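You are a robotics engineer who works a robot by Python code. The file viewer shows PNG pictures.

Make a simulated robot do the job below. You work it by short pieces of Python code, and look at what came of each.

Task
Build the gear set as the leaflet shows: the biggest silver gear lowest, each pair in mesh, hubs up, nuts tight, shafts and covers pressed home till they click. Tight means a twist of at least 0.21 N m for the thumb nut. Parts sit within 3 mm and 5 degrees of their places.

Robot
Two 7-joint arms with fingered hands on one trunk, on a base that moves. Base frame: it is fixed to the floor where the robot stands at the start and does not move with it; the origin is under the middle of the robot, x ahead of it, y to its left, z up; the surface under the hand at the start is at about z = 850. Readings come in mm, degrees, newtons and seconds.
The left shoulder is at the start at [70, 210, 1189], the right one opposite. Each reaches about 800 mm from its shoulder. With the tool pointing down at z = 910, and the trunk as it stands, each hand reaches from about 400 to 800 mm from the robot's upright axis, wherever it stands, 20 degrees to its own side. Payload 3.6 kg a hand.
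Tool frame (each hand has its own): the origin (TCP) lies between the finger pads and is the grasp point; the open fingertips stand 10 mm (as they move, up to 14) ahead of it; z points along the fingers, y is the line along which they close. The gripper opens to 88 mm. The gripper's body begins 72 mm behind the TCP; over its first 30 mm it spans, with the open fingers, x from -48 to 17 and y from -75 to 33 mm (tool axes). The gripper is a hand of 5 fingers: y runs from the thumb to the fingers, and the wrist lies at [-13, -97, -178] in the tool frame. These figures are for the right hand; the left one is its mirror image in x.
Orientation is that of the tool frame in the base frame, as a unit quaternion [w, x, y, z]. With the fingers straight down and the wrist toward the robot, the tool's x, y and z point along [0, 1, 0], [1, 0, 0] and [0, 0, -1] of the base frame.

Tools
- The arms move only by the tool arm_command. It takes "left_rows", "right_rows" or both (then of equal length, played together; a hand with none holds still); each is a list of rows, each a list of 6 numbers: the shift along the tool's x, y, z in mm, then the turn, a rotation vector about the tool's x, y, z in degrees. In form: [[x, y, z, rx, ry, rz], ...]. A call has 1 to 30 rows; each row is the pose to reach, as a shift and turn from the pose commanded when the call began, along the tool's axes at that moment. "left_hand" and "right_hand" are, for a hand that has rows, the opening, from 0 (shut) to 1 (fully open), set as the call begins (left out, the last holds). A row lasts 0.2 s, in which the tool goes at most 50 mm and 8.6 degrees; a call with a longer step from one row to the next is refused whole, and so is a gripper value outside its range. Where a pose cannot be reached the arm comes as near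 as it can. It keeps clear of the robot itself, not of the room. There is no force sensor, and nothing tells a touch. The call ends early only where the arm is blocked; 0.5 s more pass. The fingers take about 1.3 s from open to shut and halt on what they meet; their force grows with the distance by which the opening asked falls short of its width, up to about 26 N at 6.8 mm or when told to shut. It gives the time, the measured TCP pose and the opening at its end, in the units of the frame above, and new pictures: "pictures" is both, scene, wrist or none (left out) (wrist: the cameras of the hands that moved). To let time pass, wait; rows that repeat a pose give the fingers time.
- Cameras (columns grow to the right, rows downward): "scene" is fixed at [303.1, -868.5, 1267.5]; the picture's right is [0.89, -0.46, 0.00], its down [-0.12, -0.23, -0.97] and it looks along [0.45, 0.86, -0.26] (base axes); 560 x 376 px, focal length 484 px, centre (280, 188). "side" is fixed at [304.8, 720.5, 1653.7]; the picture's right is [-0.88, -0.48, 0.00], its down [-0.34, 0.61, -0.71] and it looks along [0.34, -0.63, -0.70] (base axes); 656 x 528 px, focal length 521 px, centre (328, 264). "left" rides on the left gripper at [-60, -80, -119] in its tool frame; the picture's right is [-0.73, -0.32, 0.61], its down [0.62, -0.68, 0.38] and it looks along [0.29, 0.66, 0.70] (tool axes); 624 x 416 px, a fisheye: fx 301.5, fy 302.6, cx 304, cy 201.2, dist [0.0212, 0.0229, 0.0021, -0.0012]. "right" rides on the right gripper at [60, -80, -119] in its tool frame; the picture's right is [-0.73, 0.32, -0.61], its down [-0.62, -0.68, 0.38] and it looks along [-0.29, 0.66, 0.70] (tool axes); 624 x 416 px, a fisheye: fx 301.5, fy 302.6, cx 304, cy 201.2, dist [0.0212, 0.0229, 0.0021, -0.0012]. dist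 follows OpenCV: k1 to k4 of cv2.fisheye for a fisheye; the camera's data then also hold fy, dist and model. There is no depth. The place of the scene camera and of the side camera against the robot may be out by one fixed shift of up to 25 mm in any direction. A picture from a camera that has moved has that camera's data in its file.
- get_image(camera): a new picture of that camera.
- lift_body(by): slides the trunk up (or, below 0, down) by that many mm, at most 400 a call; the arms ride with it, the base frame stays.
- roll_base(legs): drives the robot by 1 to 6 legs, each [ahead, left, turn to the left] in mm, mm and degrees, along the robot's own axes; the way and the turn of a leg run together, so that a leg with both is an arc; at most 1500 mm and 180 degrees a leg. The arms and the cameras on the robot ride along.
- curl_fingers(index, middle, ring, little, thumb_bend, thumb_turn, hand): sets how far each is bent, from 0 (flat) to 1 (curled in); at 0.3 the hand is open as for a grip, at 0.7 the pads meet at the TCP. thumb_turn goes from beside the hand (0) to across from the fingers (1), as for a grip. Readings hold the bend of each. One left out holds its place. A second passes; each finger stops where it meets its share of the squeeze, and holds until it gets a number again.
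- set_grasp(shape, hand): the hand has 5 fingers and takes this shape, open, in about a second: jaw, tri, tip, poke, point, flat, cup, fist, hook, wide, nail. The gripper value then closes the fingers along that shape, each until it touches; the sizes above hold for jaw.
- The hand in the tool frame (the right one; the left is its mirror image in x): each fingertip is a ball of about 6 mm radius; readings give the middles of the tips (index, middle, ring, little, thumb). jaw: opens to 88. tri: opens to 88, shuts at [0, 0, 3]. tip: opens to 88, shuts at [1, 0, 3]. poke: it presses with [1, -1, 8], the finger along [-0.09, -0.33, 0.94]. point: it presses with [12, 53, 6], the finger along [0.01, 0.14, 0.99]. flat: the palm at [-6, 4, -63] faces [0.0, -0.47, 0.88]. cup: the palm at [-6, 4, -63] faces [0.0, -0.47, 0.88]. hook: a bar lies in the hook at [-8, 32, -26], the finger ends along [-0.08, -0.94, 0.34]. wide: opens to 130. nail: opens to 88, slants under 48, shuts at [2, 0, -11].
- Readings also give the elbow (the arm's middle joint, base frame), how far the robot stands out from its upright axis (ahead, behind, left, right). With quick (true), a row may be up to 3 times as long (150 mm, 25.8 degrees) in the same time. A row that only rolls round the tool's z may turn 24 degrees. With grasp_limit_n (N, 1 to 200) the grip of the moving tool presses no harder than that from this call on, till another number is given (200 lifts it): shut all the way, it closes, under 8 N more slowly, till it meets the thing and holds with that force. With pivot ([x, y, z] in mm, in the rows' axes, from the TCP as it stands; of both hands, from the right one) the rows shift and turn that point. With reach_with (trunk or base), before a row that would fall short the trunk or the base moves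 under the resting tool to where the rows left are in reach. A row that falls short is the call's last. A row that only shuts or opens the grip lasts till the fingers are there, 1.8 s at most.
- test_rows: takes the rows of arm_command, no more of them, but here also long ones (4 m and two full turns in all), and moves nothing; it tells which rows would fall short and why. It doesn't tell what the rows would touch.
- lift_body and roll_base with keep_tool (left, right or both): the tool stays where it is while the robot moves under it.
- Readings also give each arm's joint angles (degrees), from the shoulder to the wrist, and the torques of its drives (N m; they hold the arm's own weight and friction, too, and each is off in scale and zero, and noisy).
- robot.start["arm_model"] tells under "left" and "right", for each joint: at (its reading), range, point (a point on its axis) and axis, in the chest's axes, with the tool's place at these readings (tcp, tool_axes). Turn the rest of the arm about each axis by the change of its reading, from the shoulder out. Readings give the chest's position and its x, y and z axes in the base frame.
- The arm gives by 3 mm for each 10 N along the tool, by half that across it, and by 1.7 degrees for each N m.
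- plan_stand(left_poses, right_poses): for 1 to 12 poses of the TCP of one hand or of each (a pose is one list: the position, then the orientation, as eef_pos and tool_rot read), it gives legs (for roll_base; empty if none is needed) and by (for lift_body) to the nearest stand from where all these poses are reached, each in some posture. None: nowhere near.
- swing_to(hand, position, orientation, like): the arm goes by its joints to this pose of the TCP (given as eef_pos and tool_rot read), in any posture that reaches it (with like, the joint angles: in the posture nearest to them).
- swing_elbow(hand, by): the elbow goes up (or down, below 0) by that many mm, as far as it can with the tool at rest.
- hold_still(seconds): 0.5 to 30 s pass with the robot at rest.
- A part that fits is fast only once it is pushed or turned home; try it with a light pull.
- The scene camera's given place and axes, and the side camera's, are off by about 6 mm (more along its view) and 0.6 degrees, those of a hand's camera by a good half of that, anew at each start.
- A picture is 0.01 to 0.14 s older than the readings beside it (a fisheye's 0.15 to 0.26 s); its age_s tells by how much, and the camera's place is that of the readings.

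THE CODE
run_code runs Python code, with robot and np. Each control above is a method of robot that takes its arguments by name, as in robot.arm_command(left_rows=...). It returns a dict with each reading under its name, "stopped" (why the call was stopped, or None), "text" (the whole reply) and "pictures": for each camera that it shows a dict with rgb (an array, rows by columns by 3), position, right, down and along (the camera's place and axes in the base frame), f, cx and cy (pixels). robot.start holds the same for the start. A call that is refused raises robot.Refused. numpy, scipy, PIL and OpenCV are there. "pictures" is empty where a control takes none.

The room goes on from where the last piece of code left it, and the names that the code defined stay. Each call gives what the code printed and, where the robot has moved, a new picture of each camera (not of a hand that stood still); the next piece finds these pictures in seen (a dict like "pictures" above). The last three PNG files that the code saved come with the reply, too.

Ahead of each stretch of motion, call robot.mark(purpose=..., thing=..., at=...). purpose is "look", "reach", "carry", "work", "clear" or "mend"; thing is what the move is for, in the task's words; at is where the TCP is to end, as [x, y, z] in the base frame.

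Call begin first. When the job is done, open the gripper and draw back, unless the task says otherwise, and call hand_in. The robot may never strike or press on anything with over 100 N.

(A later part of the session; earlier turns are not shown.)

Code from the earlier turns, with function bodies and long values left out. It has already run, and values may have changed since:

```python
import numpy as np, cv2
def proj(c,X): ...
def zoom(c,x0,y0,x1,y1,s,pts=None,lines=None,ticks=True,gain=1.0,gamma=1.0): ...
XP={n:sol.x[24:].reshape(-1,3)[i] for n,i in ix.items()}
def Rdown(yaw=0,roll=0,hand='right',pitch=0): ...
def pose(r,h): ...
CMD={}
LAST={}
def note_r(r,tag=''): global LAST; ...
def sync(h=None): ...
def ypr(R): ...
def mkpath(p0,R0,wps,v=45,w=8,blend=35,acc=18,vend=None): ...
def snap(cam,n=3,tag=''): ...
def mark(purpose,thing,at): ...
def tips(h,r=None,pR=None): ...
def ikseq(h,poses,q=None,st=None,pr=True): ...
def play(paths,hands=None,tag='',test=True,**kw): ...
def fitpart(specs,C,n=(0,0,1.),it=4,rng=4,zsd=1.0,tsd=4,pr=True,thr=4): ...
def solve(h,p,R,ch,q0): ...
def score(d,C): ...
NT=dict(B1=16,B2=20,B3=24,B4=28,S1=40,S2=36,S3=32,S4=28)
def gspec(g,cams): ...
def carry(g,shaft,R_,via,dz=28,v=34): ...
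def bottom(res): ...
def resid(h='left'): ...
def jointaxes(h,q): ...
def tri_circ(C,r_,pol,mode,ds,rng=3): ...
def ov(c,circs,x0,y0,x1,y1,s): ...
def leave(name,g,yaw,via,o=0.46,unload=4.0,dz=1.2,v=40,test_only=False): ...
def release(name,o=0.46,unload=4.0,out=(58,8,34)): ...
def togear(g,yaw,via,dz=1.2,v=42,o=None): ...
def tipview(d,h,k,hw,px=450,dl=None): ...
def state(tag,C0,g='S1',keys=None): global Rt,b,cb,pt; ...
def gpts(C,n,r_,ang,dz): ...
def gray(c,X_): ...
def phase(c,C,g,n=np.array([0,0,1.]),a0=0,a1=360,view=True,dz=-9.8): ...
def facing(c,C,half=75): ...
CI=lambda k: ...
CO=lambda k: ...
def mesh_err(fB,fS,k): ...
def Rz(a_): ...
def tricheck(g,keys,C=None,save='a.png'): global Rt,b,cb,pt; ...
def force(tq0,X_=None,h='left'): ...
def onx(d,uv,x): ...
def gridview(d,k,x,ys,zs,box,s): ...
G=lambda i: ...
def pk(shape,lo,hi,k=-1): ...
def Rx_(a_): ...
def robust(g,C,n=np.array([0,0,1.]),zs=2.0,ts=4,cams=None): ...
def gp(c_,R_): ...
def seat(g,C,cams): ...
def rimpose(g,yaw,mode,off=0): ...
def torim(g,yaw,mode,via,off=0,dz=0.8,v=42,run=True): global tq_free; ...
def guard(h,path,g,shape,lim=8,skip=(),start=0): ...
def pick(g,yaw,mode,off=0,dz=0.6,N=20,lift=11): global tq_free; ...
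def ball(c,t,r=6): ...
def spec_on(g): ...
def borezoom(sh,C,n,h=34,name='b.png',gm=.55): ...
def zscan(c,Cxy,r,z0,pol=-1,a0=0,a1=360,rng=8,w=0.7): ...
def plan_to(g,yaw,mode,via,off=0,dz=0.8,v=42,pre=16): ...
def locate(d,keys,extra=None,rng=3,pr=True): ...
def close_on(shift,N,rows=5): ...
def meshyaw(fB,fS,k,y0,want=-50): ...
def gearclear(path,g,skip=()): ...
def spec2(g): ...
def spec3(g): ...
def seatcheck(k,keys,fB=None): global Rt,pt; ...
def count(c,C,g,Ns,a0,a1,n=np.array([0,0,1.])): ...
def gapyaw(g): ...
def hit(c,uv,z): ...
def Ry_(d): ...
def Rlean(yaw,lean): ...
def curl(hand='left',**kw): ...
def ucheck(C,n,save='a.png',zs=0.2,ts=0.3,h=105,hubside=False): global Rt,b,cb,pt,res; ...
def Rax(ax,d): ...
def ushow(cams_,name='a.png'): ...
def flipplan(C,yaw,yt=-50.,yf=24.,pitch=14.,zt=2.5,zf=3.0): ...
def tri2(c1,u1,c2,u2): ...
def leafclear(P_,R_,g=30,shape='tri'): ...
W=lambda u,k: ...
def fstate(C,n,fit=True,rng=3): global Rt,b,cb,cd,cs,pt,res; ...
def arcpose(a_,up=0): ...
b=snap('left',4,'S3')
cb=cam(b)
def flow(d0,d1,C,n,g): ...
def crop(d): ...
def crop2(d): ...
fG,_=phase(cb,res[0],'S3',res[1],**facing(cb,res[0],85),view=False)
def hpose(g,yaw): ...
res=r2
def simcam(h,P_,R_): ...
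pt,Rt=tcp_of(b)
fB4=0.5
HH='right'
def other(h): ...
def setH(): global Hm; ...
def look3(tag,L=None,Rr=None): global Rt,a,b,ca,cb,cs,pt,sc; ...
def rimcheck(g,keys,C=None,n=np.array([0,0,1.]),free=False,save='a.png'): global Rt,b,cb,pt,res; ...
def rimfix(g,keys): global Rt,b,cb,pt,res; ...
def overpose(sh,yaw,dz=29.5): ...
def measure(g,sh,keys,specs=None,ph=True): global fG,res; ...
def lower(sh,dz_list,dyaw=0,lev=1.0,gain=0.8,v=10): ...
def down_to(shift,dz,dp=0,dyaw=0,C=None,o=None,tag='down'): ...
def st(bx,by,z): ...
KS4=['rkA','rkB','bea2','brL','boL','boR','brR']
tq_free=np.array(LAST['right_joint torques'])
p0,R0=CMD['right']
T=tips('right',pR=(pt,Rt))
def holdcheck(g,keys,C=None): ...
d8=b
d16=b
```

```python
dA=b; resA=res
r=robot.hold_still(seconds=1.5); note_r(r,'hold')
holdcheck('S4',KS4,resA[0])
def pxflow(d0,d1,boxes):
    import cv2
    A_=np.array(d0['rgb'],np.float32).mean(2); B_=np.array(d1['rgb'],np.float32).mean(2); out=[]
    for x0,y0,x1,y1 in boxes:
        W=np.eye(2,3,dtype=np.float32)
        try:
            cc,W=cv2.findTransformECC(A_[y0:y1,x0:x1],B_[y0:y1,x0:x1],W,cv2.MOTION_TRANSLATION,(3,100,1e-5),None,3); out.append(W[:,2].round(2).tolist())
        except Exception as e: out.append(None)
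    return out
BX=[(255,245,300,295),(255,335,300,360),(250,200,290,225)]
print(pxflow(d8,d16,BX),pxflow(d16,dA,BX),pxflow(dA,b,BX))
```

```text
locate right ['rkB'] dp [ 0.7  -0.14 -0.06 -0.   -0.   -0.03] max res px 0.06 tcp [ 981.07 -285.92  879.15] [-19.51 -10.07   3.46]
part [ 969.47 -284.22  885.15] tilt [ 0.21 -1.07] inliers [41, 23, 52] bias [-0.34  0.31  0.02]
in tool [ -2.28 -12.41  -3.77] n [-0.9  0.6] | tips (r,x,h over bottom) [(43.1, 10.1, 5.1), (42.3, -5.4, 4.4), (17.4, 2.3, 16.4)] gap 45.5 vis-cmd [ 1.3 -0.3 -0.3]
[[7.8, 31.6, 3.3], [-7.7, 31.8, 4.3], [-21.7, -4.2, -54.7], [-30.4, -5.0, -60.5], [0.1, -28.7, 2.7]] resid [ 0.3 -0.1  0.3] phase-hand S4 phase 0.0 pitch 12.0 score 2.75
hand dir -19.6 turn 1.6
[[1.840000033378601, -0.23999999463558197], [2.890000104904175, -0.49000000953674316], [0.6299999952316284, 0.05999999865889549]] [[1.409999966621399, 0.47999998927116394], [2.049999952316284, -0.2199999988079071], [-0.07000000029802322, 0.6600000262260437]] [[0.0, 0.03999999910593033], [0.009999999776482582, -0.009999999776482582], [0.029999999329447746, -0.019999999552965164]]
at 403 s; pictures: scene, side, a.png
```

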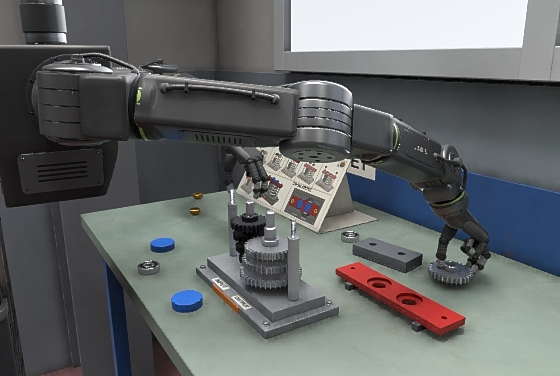

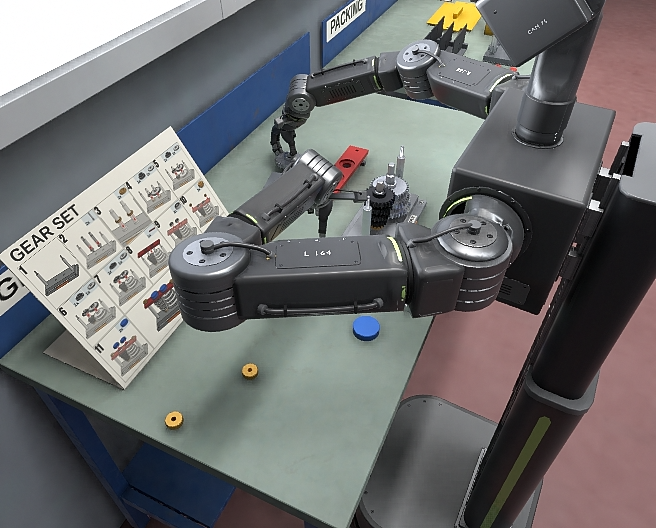

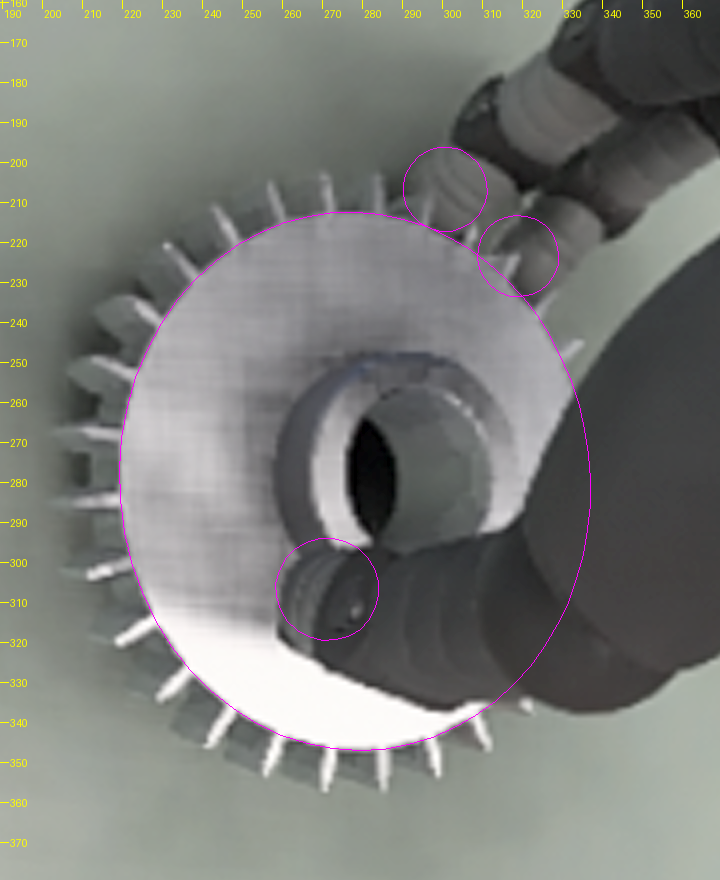

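```python
GT=Rt.T@(res[0]-pt); GN=Rt.T@res[1]; dB=b; resB=res
print(LAST['robot x, y, heading'],LAST['chest position'],LAST['trunk travel left (down, up)'])
for bx,by in[(230,26),(215,26),(200,26),(215,60)]:
  for z in(1320,1360,1390):
    s=st(bx,by,z); out=[]
    for nm,P_,R_ in(('hO10',(650,-190,1040),Rdown(10)@Rx_(10.5)),('hO20',(650,-190,1040),Rdown(20)@Rx_(10.5)),('over',(640,-158,1035),Rdown(4)),('set',(640,-158,995),Rdown(4)),('bridge',(820,-301,868),Rdown(4))):
        q,e,m=solve('right',np.array(P_,float),R_,s,[80,50,-90,110,70,-50,0]); out.append((nm,int(q[3]),int(q[5]),round(e),round(m)))
    print((bx,by,z),out)
  for z in(1180,1220):
    print('   bea2',z,[(yw,)+tuple(np.round([solve('right',np.array([929.5,-26.4,860]),Rdown(yw),st(bx,by,z),[80,10,-90,50,70,-50,0])[0][3],solve('right',np.array([929.5,-26.4,860]),Rdown(yw),st(bx,by,z),[80,10,-90,50,70,-50,0])[1]]).tolist()) for yw in(10,25,40)])
```

```text
[296.2, 26.3, 0.1] [302.2, 26.1, 1198.5] [-734.0, 206.0]
(230, 26, 1320) [('hO10', 130, -67, 0, 13), ('hO20', 128, -62, 0, 15), ('over', 138, -74, 0, 6), ('set', 134, -71, 0, 9), ('bridge', 70, -29, 0, 51)]
(230, 26, 1360) [('hO10', 127, -64, 0, 17), ('hO20', 125, -58, 0, 18), ('over', 134, -71, 0, 9), ('set', 129, -68, 0, 13), ('bridge', 60, -24, 0, 46)]
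(230, 26, 1390) [('hO10', 124, -61, 0, 19), ('hO20', 122, -55, 0, 21), ('over', 130, -68, 0, 12), ('set', 125, -65, 0, 16), ('bridge', 51, -20, 0, 37)]
   bea2 1180 [(10, 48.0, 0.0), (25, 44.0, 0.0), (40, 35.0, 0.0)]
   bea2 1220 [(10, 40.0, 0.0), (25, 36.0, 0.0), (40, 20.0, 0.0)]
(215, 26, 1320) [('hO10', 126, -67, 0, 14), ('hO20', 125, -62, 0, 18), ('over', 135, -73, 0, 7), ('set', 131, -70, 0, 10), ('bridge', 65, -28, 0, 50)]
(215, 26, 1360) [('hO10', 123, -63, 0, 17), ('hO20', 122, -58, 0, 21), ('over', 131, -70, 0, 10), ('set', 126, -66, 0, 14), ('bridge', 55, -23, 0, 40)]
(215, 26, 1390) [('hO10', 121, -60, 0, 20), ('hO20', 119, -55, 0, 24), ('over', 127, -67, 0, 13), ('set', 122, -64, 0, 17), ('bridge', 45, -18, 0, 30)]
   bea2 1180 [(10, 38.0, 0.0), (25, 33.0, 0.0), (40, 12.0, 1.0)]
   bea2 1220 [(10, 26.0, 0.0), (25, 14.0, 0.0), (40, 11.0, 9.0)]
(200, 26, 1320) [('hO10', 123, -66, 0, 14), ('hO20', 122, -61, 0, 19), ('over', 132, -72, 0, 8), ('set', 128, -69, 0, 12), ('bridge', 59, -27, 0, 45)]
(200, 26, 1360) [('hO10', 120, -63, 0, 18), ('hO20', 119, -57, 0, 23), ('over', 128, -69, 0, 12), ('set', 123, -65, 0, 15), ('bridge', 48, -21, 0, 34)]
(200, 26, 1390) [('hO10', 117, -60, 0, 21), ('hO20', 116, -55, 0, 26), ('over', 125, -66, 0, 14), ('set', 119, -63, 0, 18), ('bridge', 36, -17, 0, 22)]
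   bea2 1180 [(10, 21.0, 0.0), (25, 11.0, 3.0), (40, 11.0, 12.0)]
   bea2 1220 [(10, 11.0, 7.0), (25, 11.0, 11.0), (40, 11.0, 20.0)]
(215, 60, 1320) [('hO10', 125, -63, 0, 18), ('hO20', 124, -58, 0, 20), ('over', 135, -67, 0, 9), ('set', 131, -64, 0, 13), ('bridge', 60, -24, 0, 46)]
(215, 60, 1360) [('hO10', 122, -59, 0, 21), ('hO20', 121, -54, 0, 23), ('over', 131, -64, 0, 13), ('set', 126, -60, 0, 18), ('bridge', 50, -19, 0, 35)]
(215, 60, 1390) [('hO10', 120, -56, 0, 24), ('hO20', 118, -51, 0, 25), ('over', 127, -61, 0, 16), ('set', 122, -58, 0, 22), ('bridge', 38, -16, 0, 24)]
   bea2 1180 [(10, 43.0, 0.0), (25, 38.0, 0.0), (40, 22.0, 0.0)]
   bea2 1220 [(10, 34.0, 0.0), (25, 26.0, 0.0), (40, 11.0, 6.0)]
at 403 s; pictures: none, as the robot has not moved
```

```python
XP['S4_1']=XP.pop('S4')
p0,R0=CMD['right']
_,R1=overpose('O',14,32)
P1=np.array([855,-130,915.])
path=mkpath(p0,R0,[(p0+[-12,12,32],R0),(P1,R1)],v=25,w=5,acc=7,blend=20)
print(len(path),gearclear(path,'S4')); guard('right',path,46,'tri',lim=8)
_=ikseq('right',[path[len(path)//2],path[-1]])
play({'right':path},None,'carry S4')
print(LAST['right_elbow'])
b=snap('right',4,'S4'); print(pxflow(dB,b,[(255,245,300,295)]))
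p_,R_=pose(LAST,'right')
holdcheck('S4',['bea2','pLs','rkA','tI'],p_+R_@GT)
```

```text
12 [('S1', 117.3), ('S2', 122.3), ('S3', 126.1), ('B4', 131.6)]
clear [('table', np.float64(15.1), 0, [7.0, 46.0, 3.0]), ('foot', np.float64(107.8), 11, [0.0, -46.0, 3.0]), ('S1', np.float64(114.3), 11, [0.0, -54.0, -16.0]), ('S2', np.float64(115.9), 11, [0.0, -54.0, -16.0])]
    [ 908. -198.  913.] [  95.   41. -115.   84.   73.  -51.   55.] err 0.0 margin 30.0 elbow [ 619. -364. 1208.] wrist [ 844. -207. 1106.]
    [ 855. -130.  915.] [  96.   41. -115.   98.   68.  -51.   54.] err 0.0 margin 30.0 elbow [ 619. -363. 1214.] wrist [ 795. -155. 1107.]
right t=406.3 pos [ 855.2 -129.3  915.5] ypr [14.1  -9.47 -3.37] gap 44.6 | meas-cmd [0.2 0.7 0.5] rot [ 0.09 -0.07  0.09]
   q [100.0, 39.6, -119.4, 99.0, 69.5, -48.7, 55.5] tq [16.13, -0.68, 6.78, -0.58, -0.21, 0.47, 0.01] stopped None
   meas-true [ 12.7 105.8 -84. ]
[617.4, -358.0, 1222.9]
[[1.0800000429153442, 0.1599999964237213]]
locate right ['bea2', 'rkA'] dp [-0.1  -1.33  0.9  -0.01 -0.02  0.01] max res px 0.91 tcp [ 855.14 -131.42  916.12] [14.13 -9.43 -3.41]
part [ 844.72 -136.93  921.77] tilt [ 0.41 -1.05] inliers [52, 22, 51] bias [ 0.39  0.27 -0.03]
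in tool [ -2.86 -12.26  -3.53] n [-1.1  0.1] | tips (r,x,h over bottom) [(41.4, 10.2, 5.7), (42.8, -4.5, 5.2), (17.3, 2.6, 16.4)] gap 44.6 vis-cmd [ 0.1 -1.4  1.1]
[[7.4, 29.7, 3.3], [-7.3, 32.2, 3.9], [-21.7, -4.2, -54.7], [-30.4, -5.0, -60.5], [-0.1, -28.5, 2.8]] resid [0.2 0.7 0.5] phase-hand S4 phase 10.4 pitch 12.0 score 2.67
hand dir 14.0 turn 2.4
at 406 s; pictures: scene, right, side, a.png
```

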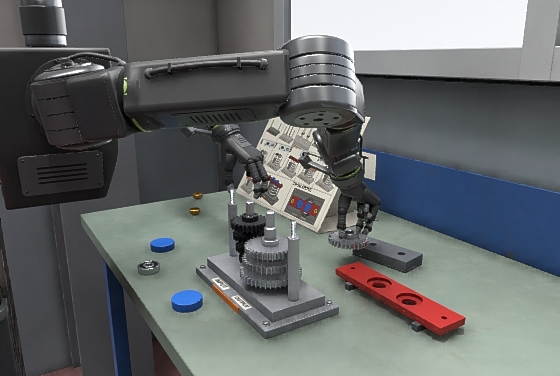

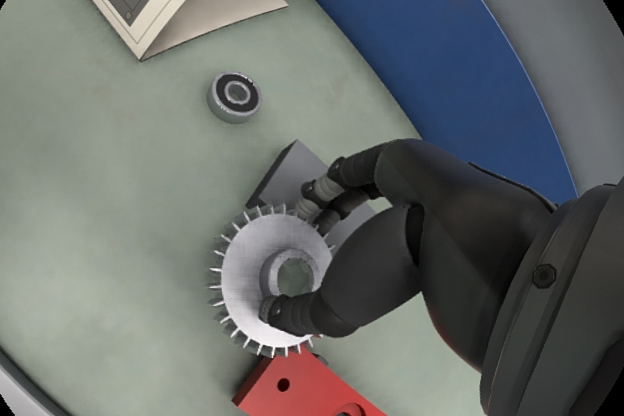

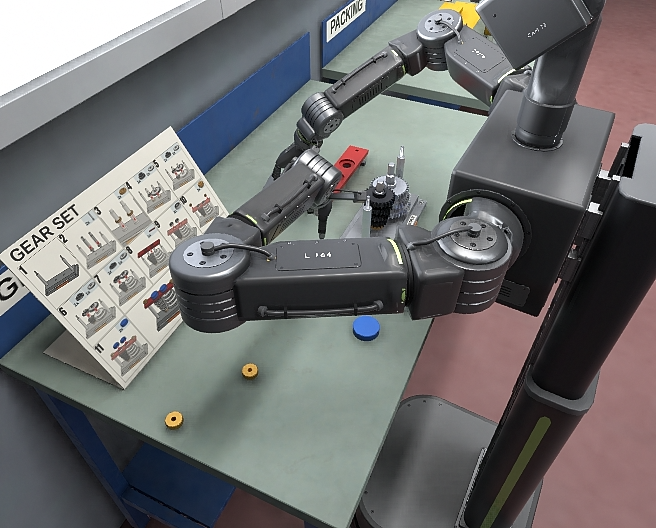

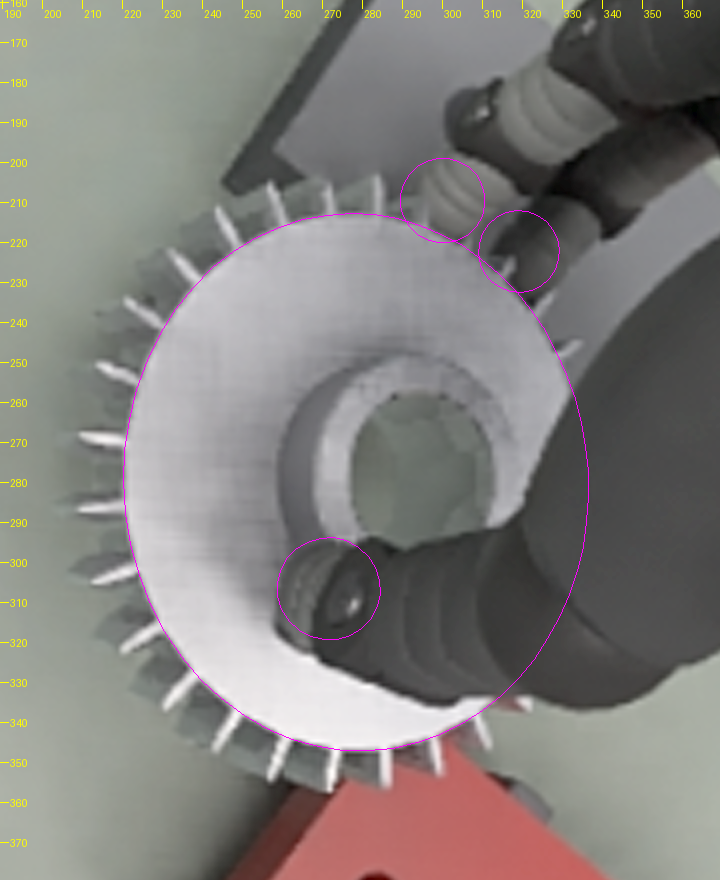

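```python
GT=Rt.T@(res[0]-pt); GN=Rt.T@res[1]; dC=b
ch=np.array(LAST['chest position']); q0=np.array(LAST['right_joint angles'])
for dz in(0,130):
  for yw in(20,30,40,50):
    out=[]
    for d_ in(32,-25):
        P_,R_=overpose('O',yw,d_); q,e,m=solve('right',P_,R_,ch+[0,0,dz],[80,70,-90,130,70,-60,20]); out.append((q.round().tolist(),round(e,1),round(m,1)))
    print(dz,yw,out)
fS,_=phase(cb,res[0],'S4',res[1],**facing(cb,res[0],80),view=False); y0=ypr(Rt)[0]; print(y0)
for w in(20,32,44): meshyaw(fB4,fS,4,y0,w)
```

```text
0 20 [([92.0, 76.0, -82.0, 143.0, 79.0, -79.0, 47.0], np.float64(10.1), np.float64(1.0)), ([83.0, 76.0, -88.0, 143.0, 67.0, -72.0, 49.0], np.float64(11.4), np.float64(1.0))]
0 30 [([91.0, 78.0, -82.0, 143.0, 82.0, -75.0, 36.0], np.float64(6.4), np.float64(1.0)), ([83.0, 78.0, -88.0, 143.0, 69.0, -68.0, 37.0], np.float64(7.6), np.float64(1.0))]
0 40 [([90.0, 79.0, -82.0, 143.0, 85.0, -71.0, 25.0], np.float64(1.9), np.float64(1.0)), ([83.0, 79.0, -88.0, 143.0, 72.0, -64.0, 26.0], np.float64(2.9), np.float64(1.0))]
0 50 [([90.0, 80.0, -81.0, 142.0, 89.0, -69.0, 13.0], np.float64(0.0), np.float64(2.1)), ([83.0, 80.0, -88.0, 142.0, 77.0, -62.0, 13.0], np.float64(0.0), np.float64(1.8))]
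130 20 [([70.0, 75.0, -93.0, 143.0, 45.0, -65.0, 56.0], np.float64(0.0), np.float64(1.2)), ([61.0, 72.0, -95.0, 137.0, 34.0, -60.0, 58.0], np.float64(0.0), np.float64(7.0))]
130 30 [([71.0, 77.0, -94.0, 142.0, 49.0, -60.0, 43.0], np.float64(0.0), np.float64(2.3)), ([62.0, 73.0, -97.0, 136.0, 38.0, -55.0, 46.0], np.float64(0.0), np.float64(8.0))]
130 40 [([72.0, 77.0, -95.0, 140.0, 55.0, -56.0, 30.0], np.float64(0.0), np.float64(3.7)), ([64.0, 74.0, -98.0, 135.0, 44.0, -50.0, 33.0], np.float64(0.0), np.float64(9.3))]
130 50 [([73.0, 78.0, -95.0, 139.0, 62.0, -53.0, 16.0], np.float64(0.0), np.float64(5.3)), ([66.0, 74.0, -99.0, 133.0, 51.0, -46.0, 19.0], np.float64(0.0), np.float64(10.8))]
S4 phase 10.4 pitch 12.0 score 2.67
14.125093301513763
yaw 16.3 check 0.0
yaw 28.3 check -0.0
yaw 40.3 check -0.0
at 406 s; pictures: none, as the robot has not moved
```

```python
for h,g_ in(('right',46),('left',57)):
    p0,R0=CMD[h]; path=[(p0+[-x,0,0],R0) for x in(0,25,50,78)]+[(p0+[-78,0,z],R0) for z in(40,80,130)]
    guard(h,path,g_,'tri',lim=12)
    if h=='right': print(gearclear(path,'S4'))
r=robot.roll_base(legs=[[-74,0,0]]); note_r(r,'roll'); print(r['stopped'],r['robot x, y, heading'],r['time'])
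b=snap('right',3,'S4'); fl=pxflow(dC,b,[(255,245,300,295)]); print(fl)
if fl[0] is not None and abs(fl[0][0])<2.5:
    r=robot.lift_body(by=130); note_r(r,'lift'); print(r['stopped'],r['chest position'],r['time'])
    b=snap('right',3,'S4'); print(pxflow(dC,b,[(255,245,300,295)]))
sync()
p_,R_=pose(LAST,'right')
holdcheck('S4',['bea2','pLs','rkA','tI','brL','boL'],p_+R_@GT)
print(CMD['right'][0],CMD['left'][0])
```

```text
clear [('S2', np.float64(44.6), 3, [0.0, -54.0, -16.0]), ('table', np.float64(45.2), 0, [7.0, 46.0, 3.0]), ('S1', np.float64(45.4), 3, [0.0, -48.0, -2.0]), ('S3', np.float64(47.8), 3, [0.0, -54.0, -16.0])]
[('S1', 44.1), ('S2', 49.1), ('S3', 52.8), ('B4', 54.1)]
clear [('postL', np.float64(9.5), 3, [-7.0, 65.0, -8.0]), ('studL', np.float64(14.3), 3, [-7.0, 65.0, -8.0]), ('B4', np.float64(54.1), 3, [-7.0, 65.0, -8.0]), ('B3', np.float64(66.5), 3, [-7.0, 65.0, -8.0])]
Traceback (most recent call last):
  File "code263", line 3, in <module>
    guard(h,path,g_,'tri',lim=12)
    ~~~~~^^^^^^^^^^^^^^^^^^^^^^^^
  File "code155", line 3, in guard
    if w and w[0][1]<lim: raise RuntimeError('clearance too small: %s'%(w[0],))
                          ^^^^^^^^^^^^^^^^^^^^^^^^^^^^^^^^^^^^^^^^^^^^^^^^^^^^^
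RuntimeError: clearance too small: ('postL', np.float64(9.5), 3, [-7.0, 65.0, -8.0])
at 406 s; pictures: none, as the robot has not moved
```

```python
print(LAST['left_fingertips'])
for h,g_ in(('right',33),('left',36)):
    p0,R0=CMD[h]; path=[(p0+[-x,0,0],R0) for x in(0,25,50,78)]+[(p0+[-78,0,z],R0) for z in(40,80,130)]
    guard(h,path,g_,'tri',lim=20)
r=robot.roll_base(legs=[[-74,0,0]]); note_r(r,'roll'); print(r['stopped'],r['robot x, y, heading'],r['time'])
b=snap('right',3,'S4'); fl=pxflow(dC,b,[(255,245,300,295)]); print(fl)
if fl[0] is not None and abs(fl[0][0])<2.5:
    r=robot.lift_body(by=130); note_r(r,'lift'); print(r['stopped'],r['chest position'],r['time'])
    b=snap('right',3,'S4'); print(pxflow(dC,b,[(255,245,300,295)]))
sync()
p_,R_=pose(LAST,'right')
holdcheck('S4',['bea2','pLs','rkA','tI','brL','boL'],p_+R_@GT)
print(CMD['right'][0],CMD['left'][0])
```

```text
[[-7.0, 34.6, 3.0], [7.9, 34.5, 4.2], [21.3, -5.6, -46.6], [30.1, -7.1, -52.5], [-0.2, -35.3, 1.7]]
clear [('table', np.float64(47.5), 0, [7.0, 33.0, 3.0]), ('foot', np.float64(56.1), 3, [0.0, -33.0, 3.0]), ('S2', np.float64(56.5), 3, [0.0, -41.0, -16.0]), ('S1', np.float64(56.6), 3, [0.0, -37.0, -6.0])]
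clear [('postL', np.float64(26.2), 3, [-7.0, 44.0, -8.0]), ('studL', np.float64(31.3), 3, [-7.0, 44.0, -8.0]), ('B4', np.float64(71.9), 3, [-7.0, 44.0, -8.0]), ('B3', np.float64(82.6), 3, [-7.0, 44.0, -8.0])]
None [223.3, 28.6, -0.0] 408.1
[[0.14000000059604645, 0.4399999976158142]]
None [228.5, 26.4, 1325.9] 410.6
[[0.47999998927116394, 0.18000000715255737]]
locate right ['bea2', 'rkA'] dp [-0.44  0.04 -0.29 -0.01  0.09  0.03] max res px 0.12 tcp [ 780.55 -129.39 1045.6 ] [14.13 -9.72 -3.63]
part [ 770.25 -135.03 1051.22] tilt [ 0.85 -0.77] inliers [45, 15, 50] bias [ 0.27 -0.01  0.02]
in tool [ -3.03 -12.19  -3.43] n [-1.   0.6] | tips (r,x,h over bottom) [(41.3, 10.3, 5.9), (42.6, -4.4, 5.5), (17.4, 2.8, 16.5)] gap 44.7 vis-cmd [-0.4 -0.4 -0.4]
[[7.4, 29.7, 3.3], [-7.3, 32.2, 3.9], [-21.7, -4.2, -54.7], [-30.4, -5.0, -60.5], [-0.1, -28.5, 2.8]] resid [0. 0. 0.] phase-hand S4 phase 10.6 pitch 12.0 score 2.66
hand dir 14.1 turn 2.5
[ 780.9 -129.  1046. ] [ 619.2   30.6 1113.3]
at 411 s; pictures: scene, right, left, side, a.png
```

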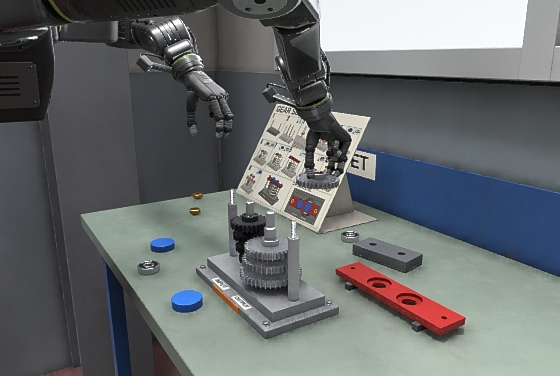

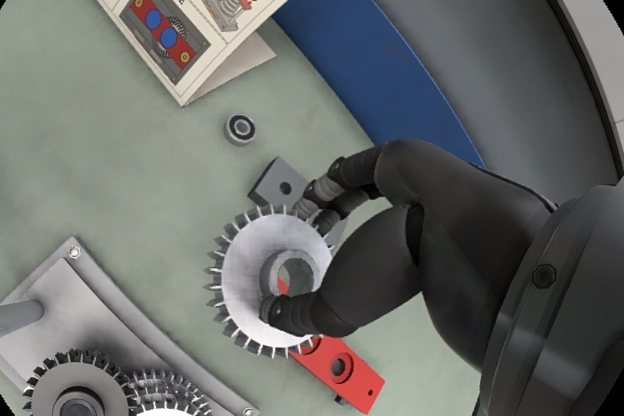

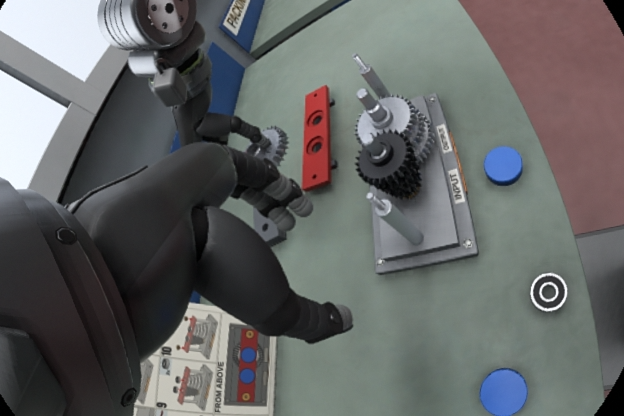

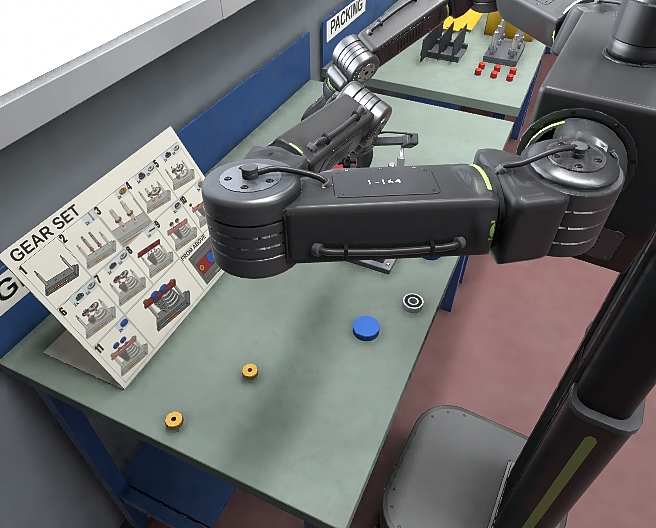

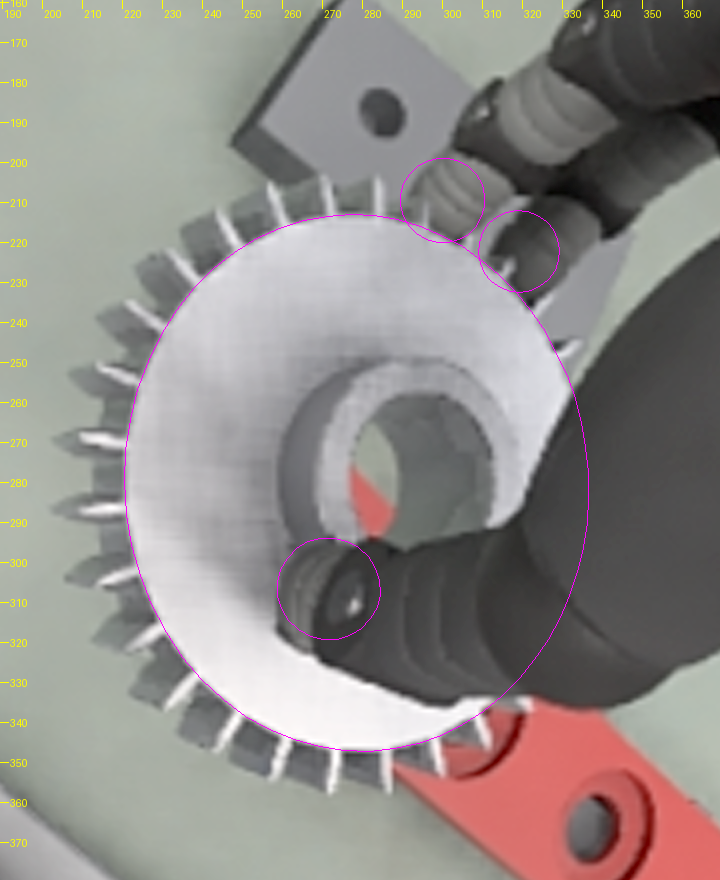

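```python
GT=Rt.T@(res[0]-pt); GN=Rt.T@res[1]
fS,_=phase(cb,res[0],'S4',res[1],**facing(cb,res[0],80),view=False); yw=meshyaw(fB4,fS,4,ypr(Rt)[0],18)
P1,R1=overpose('O',yw,31)
p0,R0=CMD['right']; P1=P1+(p0-pt)
path=mkpath(p0,R0,[((p0+P1)/2+[0,0,1],R1),(P1,R1)],v=24,acc=7,blend=20)
print(len(path),P1,gearclear(path,'S4')); guard('right',path,33,'tri',lim=8)
_=ikseq('right',[path[-1]])
play({'right':path},None,'over O')
KO2=['pLs','tI','bea2','rkA','rkB','brL','boL','boR','brR']
measure('S4','O',KO2)
f2,im=phase(cb,CI(3),'B4',**facing(cb,CI(3),100)); im.save('c.png')
print('mesh',mesh_err(fB4,fG,4),mesh_err(f2,fG,4))
```

```text
S4 phase 10.6 pitch 12.0 score 2.66
yaw 16.1 check 0.0
9 [ 653.19461986 -186.65295021 1037.41145491] [('shOtip', 10.0), ('shItip', 21.4), ('studR', 26.3), ('shO', 37.0)]
clear [('shOtip', np.float64(24.0), 6, [0.0, -33.0, 3.0]), ('shO', np.float64(50.3), 7, [0.0, -33.0, 3.0]), ('B4', np.float64(54.1), 8, [7.0, 33.0, 3.0]), ('shItip', np.float64(54.2), 8, [7.0, 33.0, 3.0])]
    [ 653. -187. 1037.] [ 101.   63. -124.  128.   52.  -55.   63.] err 0.0 margin 16.0 elbow [ 457. -445. 1342.] wrist [ 592. -211. 1229.]
right t=413.1 pos [ 652.4 -187.8 1037.1] ypr [16.07 -9.01 -4.54] gap 44.2 | meas-cmd [-0.8 -1.1 -0.3] rot [ 0.17  0.3  -0.04]
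   q [98.1, 63.3, -120.6, 128.1, 51.7, -55.3, 61.4] tq [10.19, 0.09, 6.65, 1.15, -0.32, 0.26, 0.02] stopped None
   meas-true [-51.5  26.2  45.9]
locate left ['cov1', 'brL', 'brR', 'boL', 'boR', 'bea1', 'pLs', 'cov2'] dp [ 0.5   0.62 -0.12  0.03 -0.   -0.03] max res px 0.28 tcp [ 619.29   29.7  1113.42] [-5.998e+01  4.600e-01 -4.000e-02]
locate right ['pLs', 'tI', 'bea2', 'rkA', 'rkB', 'boL'] dp [ 0.49  0.29  0.4   0.06  0.02 -0.01] max res px 0.18 tcp [ 653.51 -187.38 1037.21] [16.07 -9.11 -4.43]
part [ 643.48 -193.58 1042.74] tilt [ 1.11 -1.08] inliers [39, 19, 13, 51] bias [ 0.02  0.49 -1.12  0.05]
top [ 0.81 -0.59 31.18] bottom [ 0.42 -0.21 11.19] tilt [ 1.11 -1.08] in tool [ -3.29 -12.14  -3.37] gap 44.2 resid [-0.8 -1.1 -0.3]
S4 phase 1.0 pitch 12.0 score 2.86
S4 phase 0.2 pitch 12.0 score 0.41
B4 phase 0.23 pitch 13.85 score 1.08
mesh 0.0375442153335479 0.018099770889103084
at 413 s; pictures: scene, right, side, a.png, b.png, c.png
```

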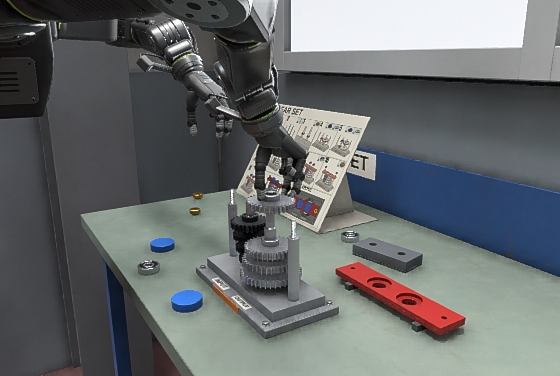

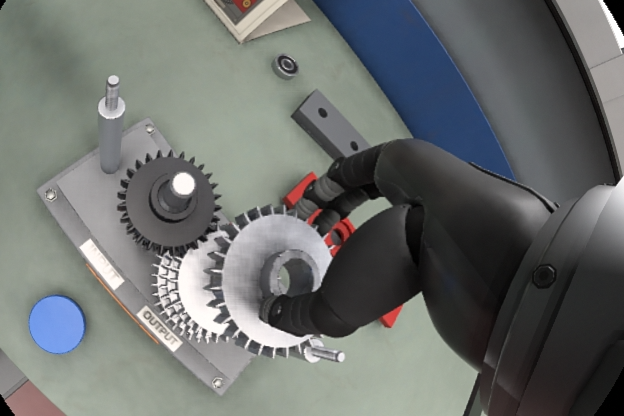

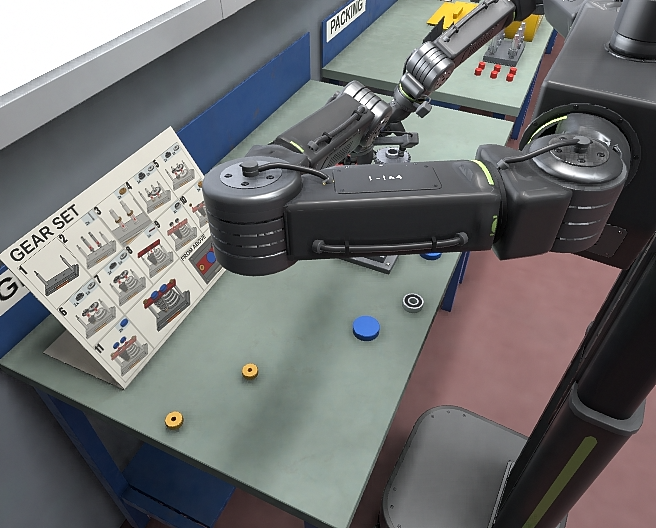

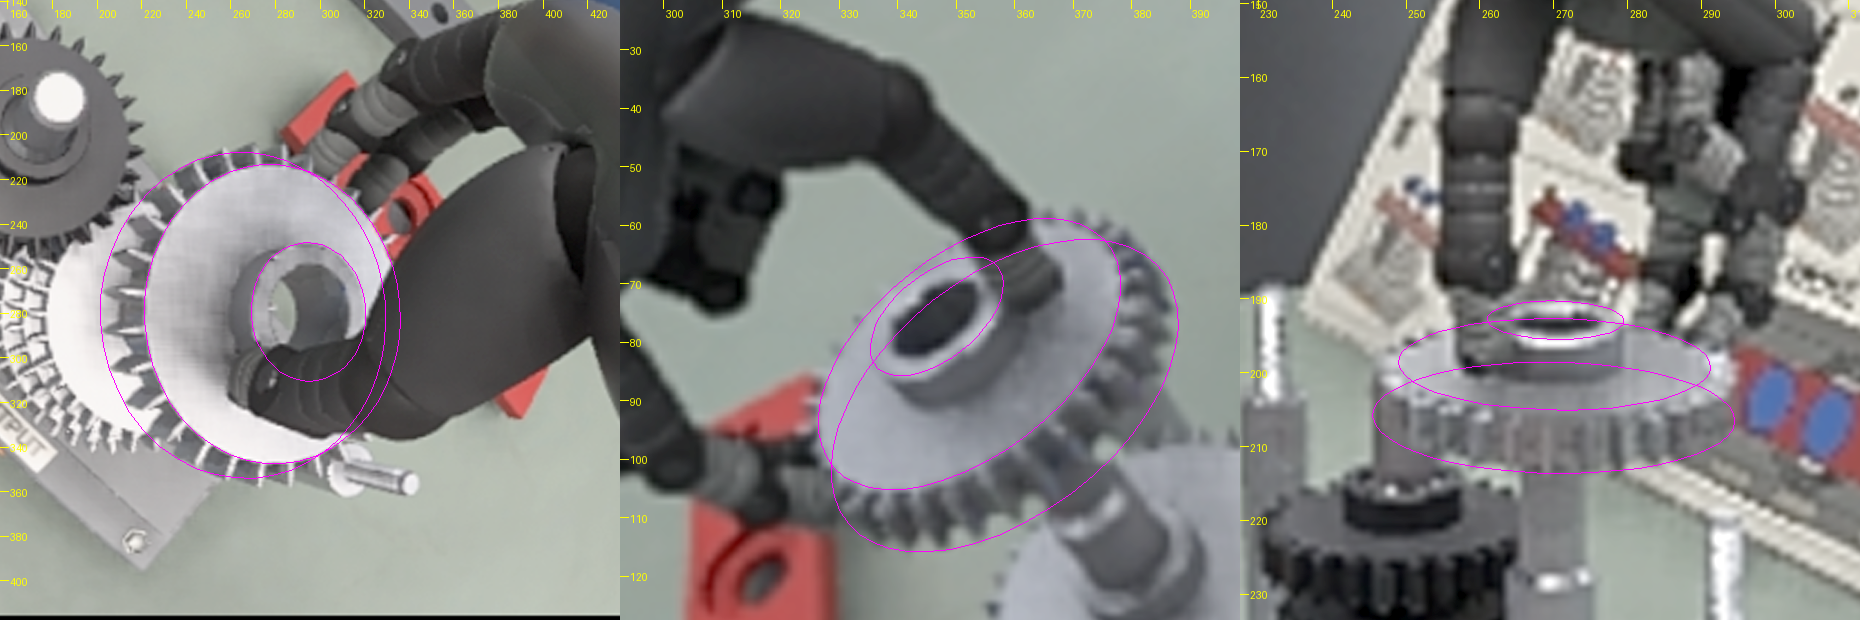

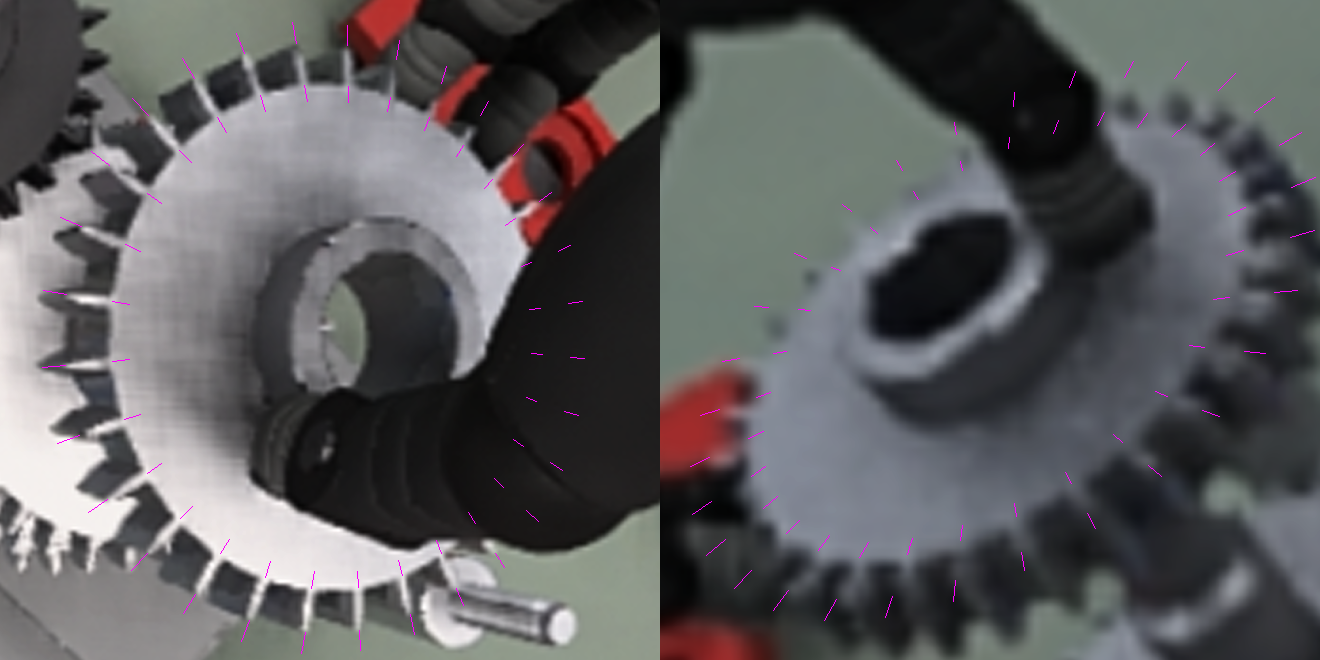

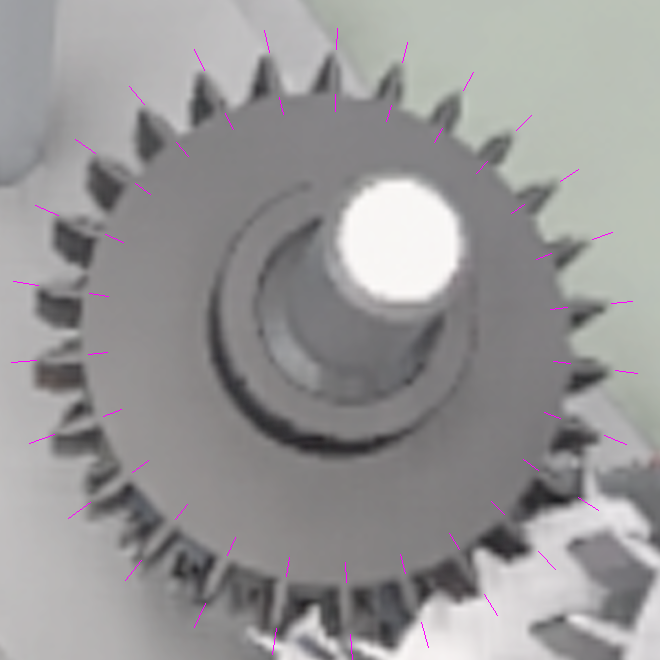

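```python
res=fitpart(spec2('S4')(),res[0],res[1],4,1.5,1.5,3); print(res[0]-XP['tO'])
GT=Rt.T@(res[0]-pt); GN=Rt.T@res[1]
lower('O',[-0.5],dyaw=-0.3,lev=0.8,gain=0.6)
measure('S4','O',KO2,specs=spec2('S4'))
print('mesh',mesh_err(fB4,fG,4))
borezoom('O',res[0],res[1],name='c.png',gm=1.0)
```

```text
part [ 643.95 -193.99 1041.44] tilt [ 0.85 -1.11] inliers [44, 17, 50, 50] bias [0.35 0.34 0.56 0.02]
[ 1.27858264 -1.0022595  29.88770436]
right t=414.6 pos [ 650.8 -187.4 1008. ] ypr [16.   -8.57 -5.3 ] gap 44.5 | meas-cmd [-1.7 -1.2  1. ] rot [0.08 0.22 0.33]
   q [93.1, 61.7, -121.2, 126.4, 45.0, -54.0, 64.9] tq [10.44, 0.23, 5.92, 1.04, -0.44, 0.35, 0.06] stopped None
   meas-true [-52.8  25.8  47.2]
locate left ['cov1', 'brL', 'brR', 'boL', 'boR', 'tO', 'bea1', 'pLs', 'cov2'] dp [ 0.6   0.58 -0.25  0.03 -0.01 -0.05] max res px 0.59 tcp [ 619.35   29.7  1113.5 ] [-6.0e+01  4.7e-01 -4.0e-02]
locate right ['pLs', 'tI', 'bea2', 'rkA', 'rkB', 'brR'] dp [ 0.59  0.1   0.38  0.05  0.09 -0.06] max res px 0.26 tcp [ 652.03 -187.44 1008.27] [15.92 -8.69 -5.2 ]
part [ 641.78 -193.53 1013.31] tilt [ 0.31 -0.96] inliers [48, 18, 49, 60] bias [-0.08  0.5   0.14  0.06]
top [-0.89 -0.54  1.76] bottom [ -1.    -0.2  -18.24] tilt [ 0.31 -0.96] in tool [ -3.18 -12.22  -2.87] gap 44.5 resid [-1.7 -1.2  1. ]
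S4 phase 0.4 pitch 12.0 score 2.94
S4 phase 0.2 pitch 12.0 score 0.9
mesh -0.012455784666451919
at 415 s; pictures: scene, right, side, a.png, b.png, c.png
```

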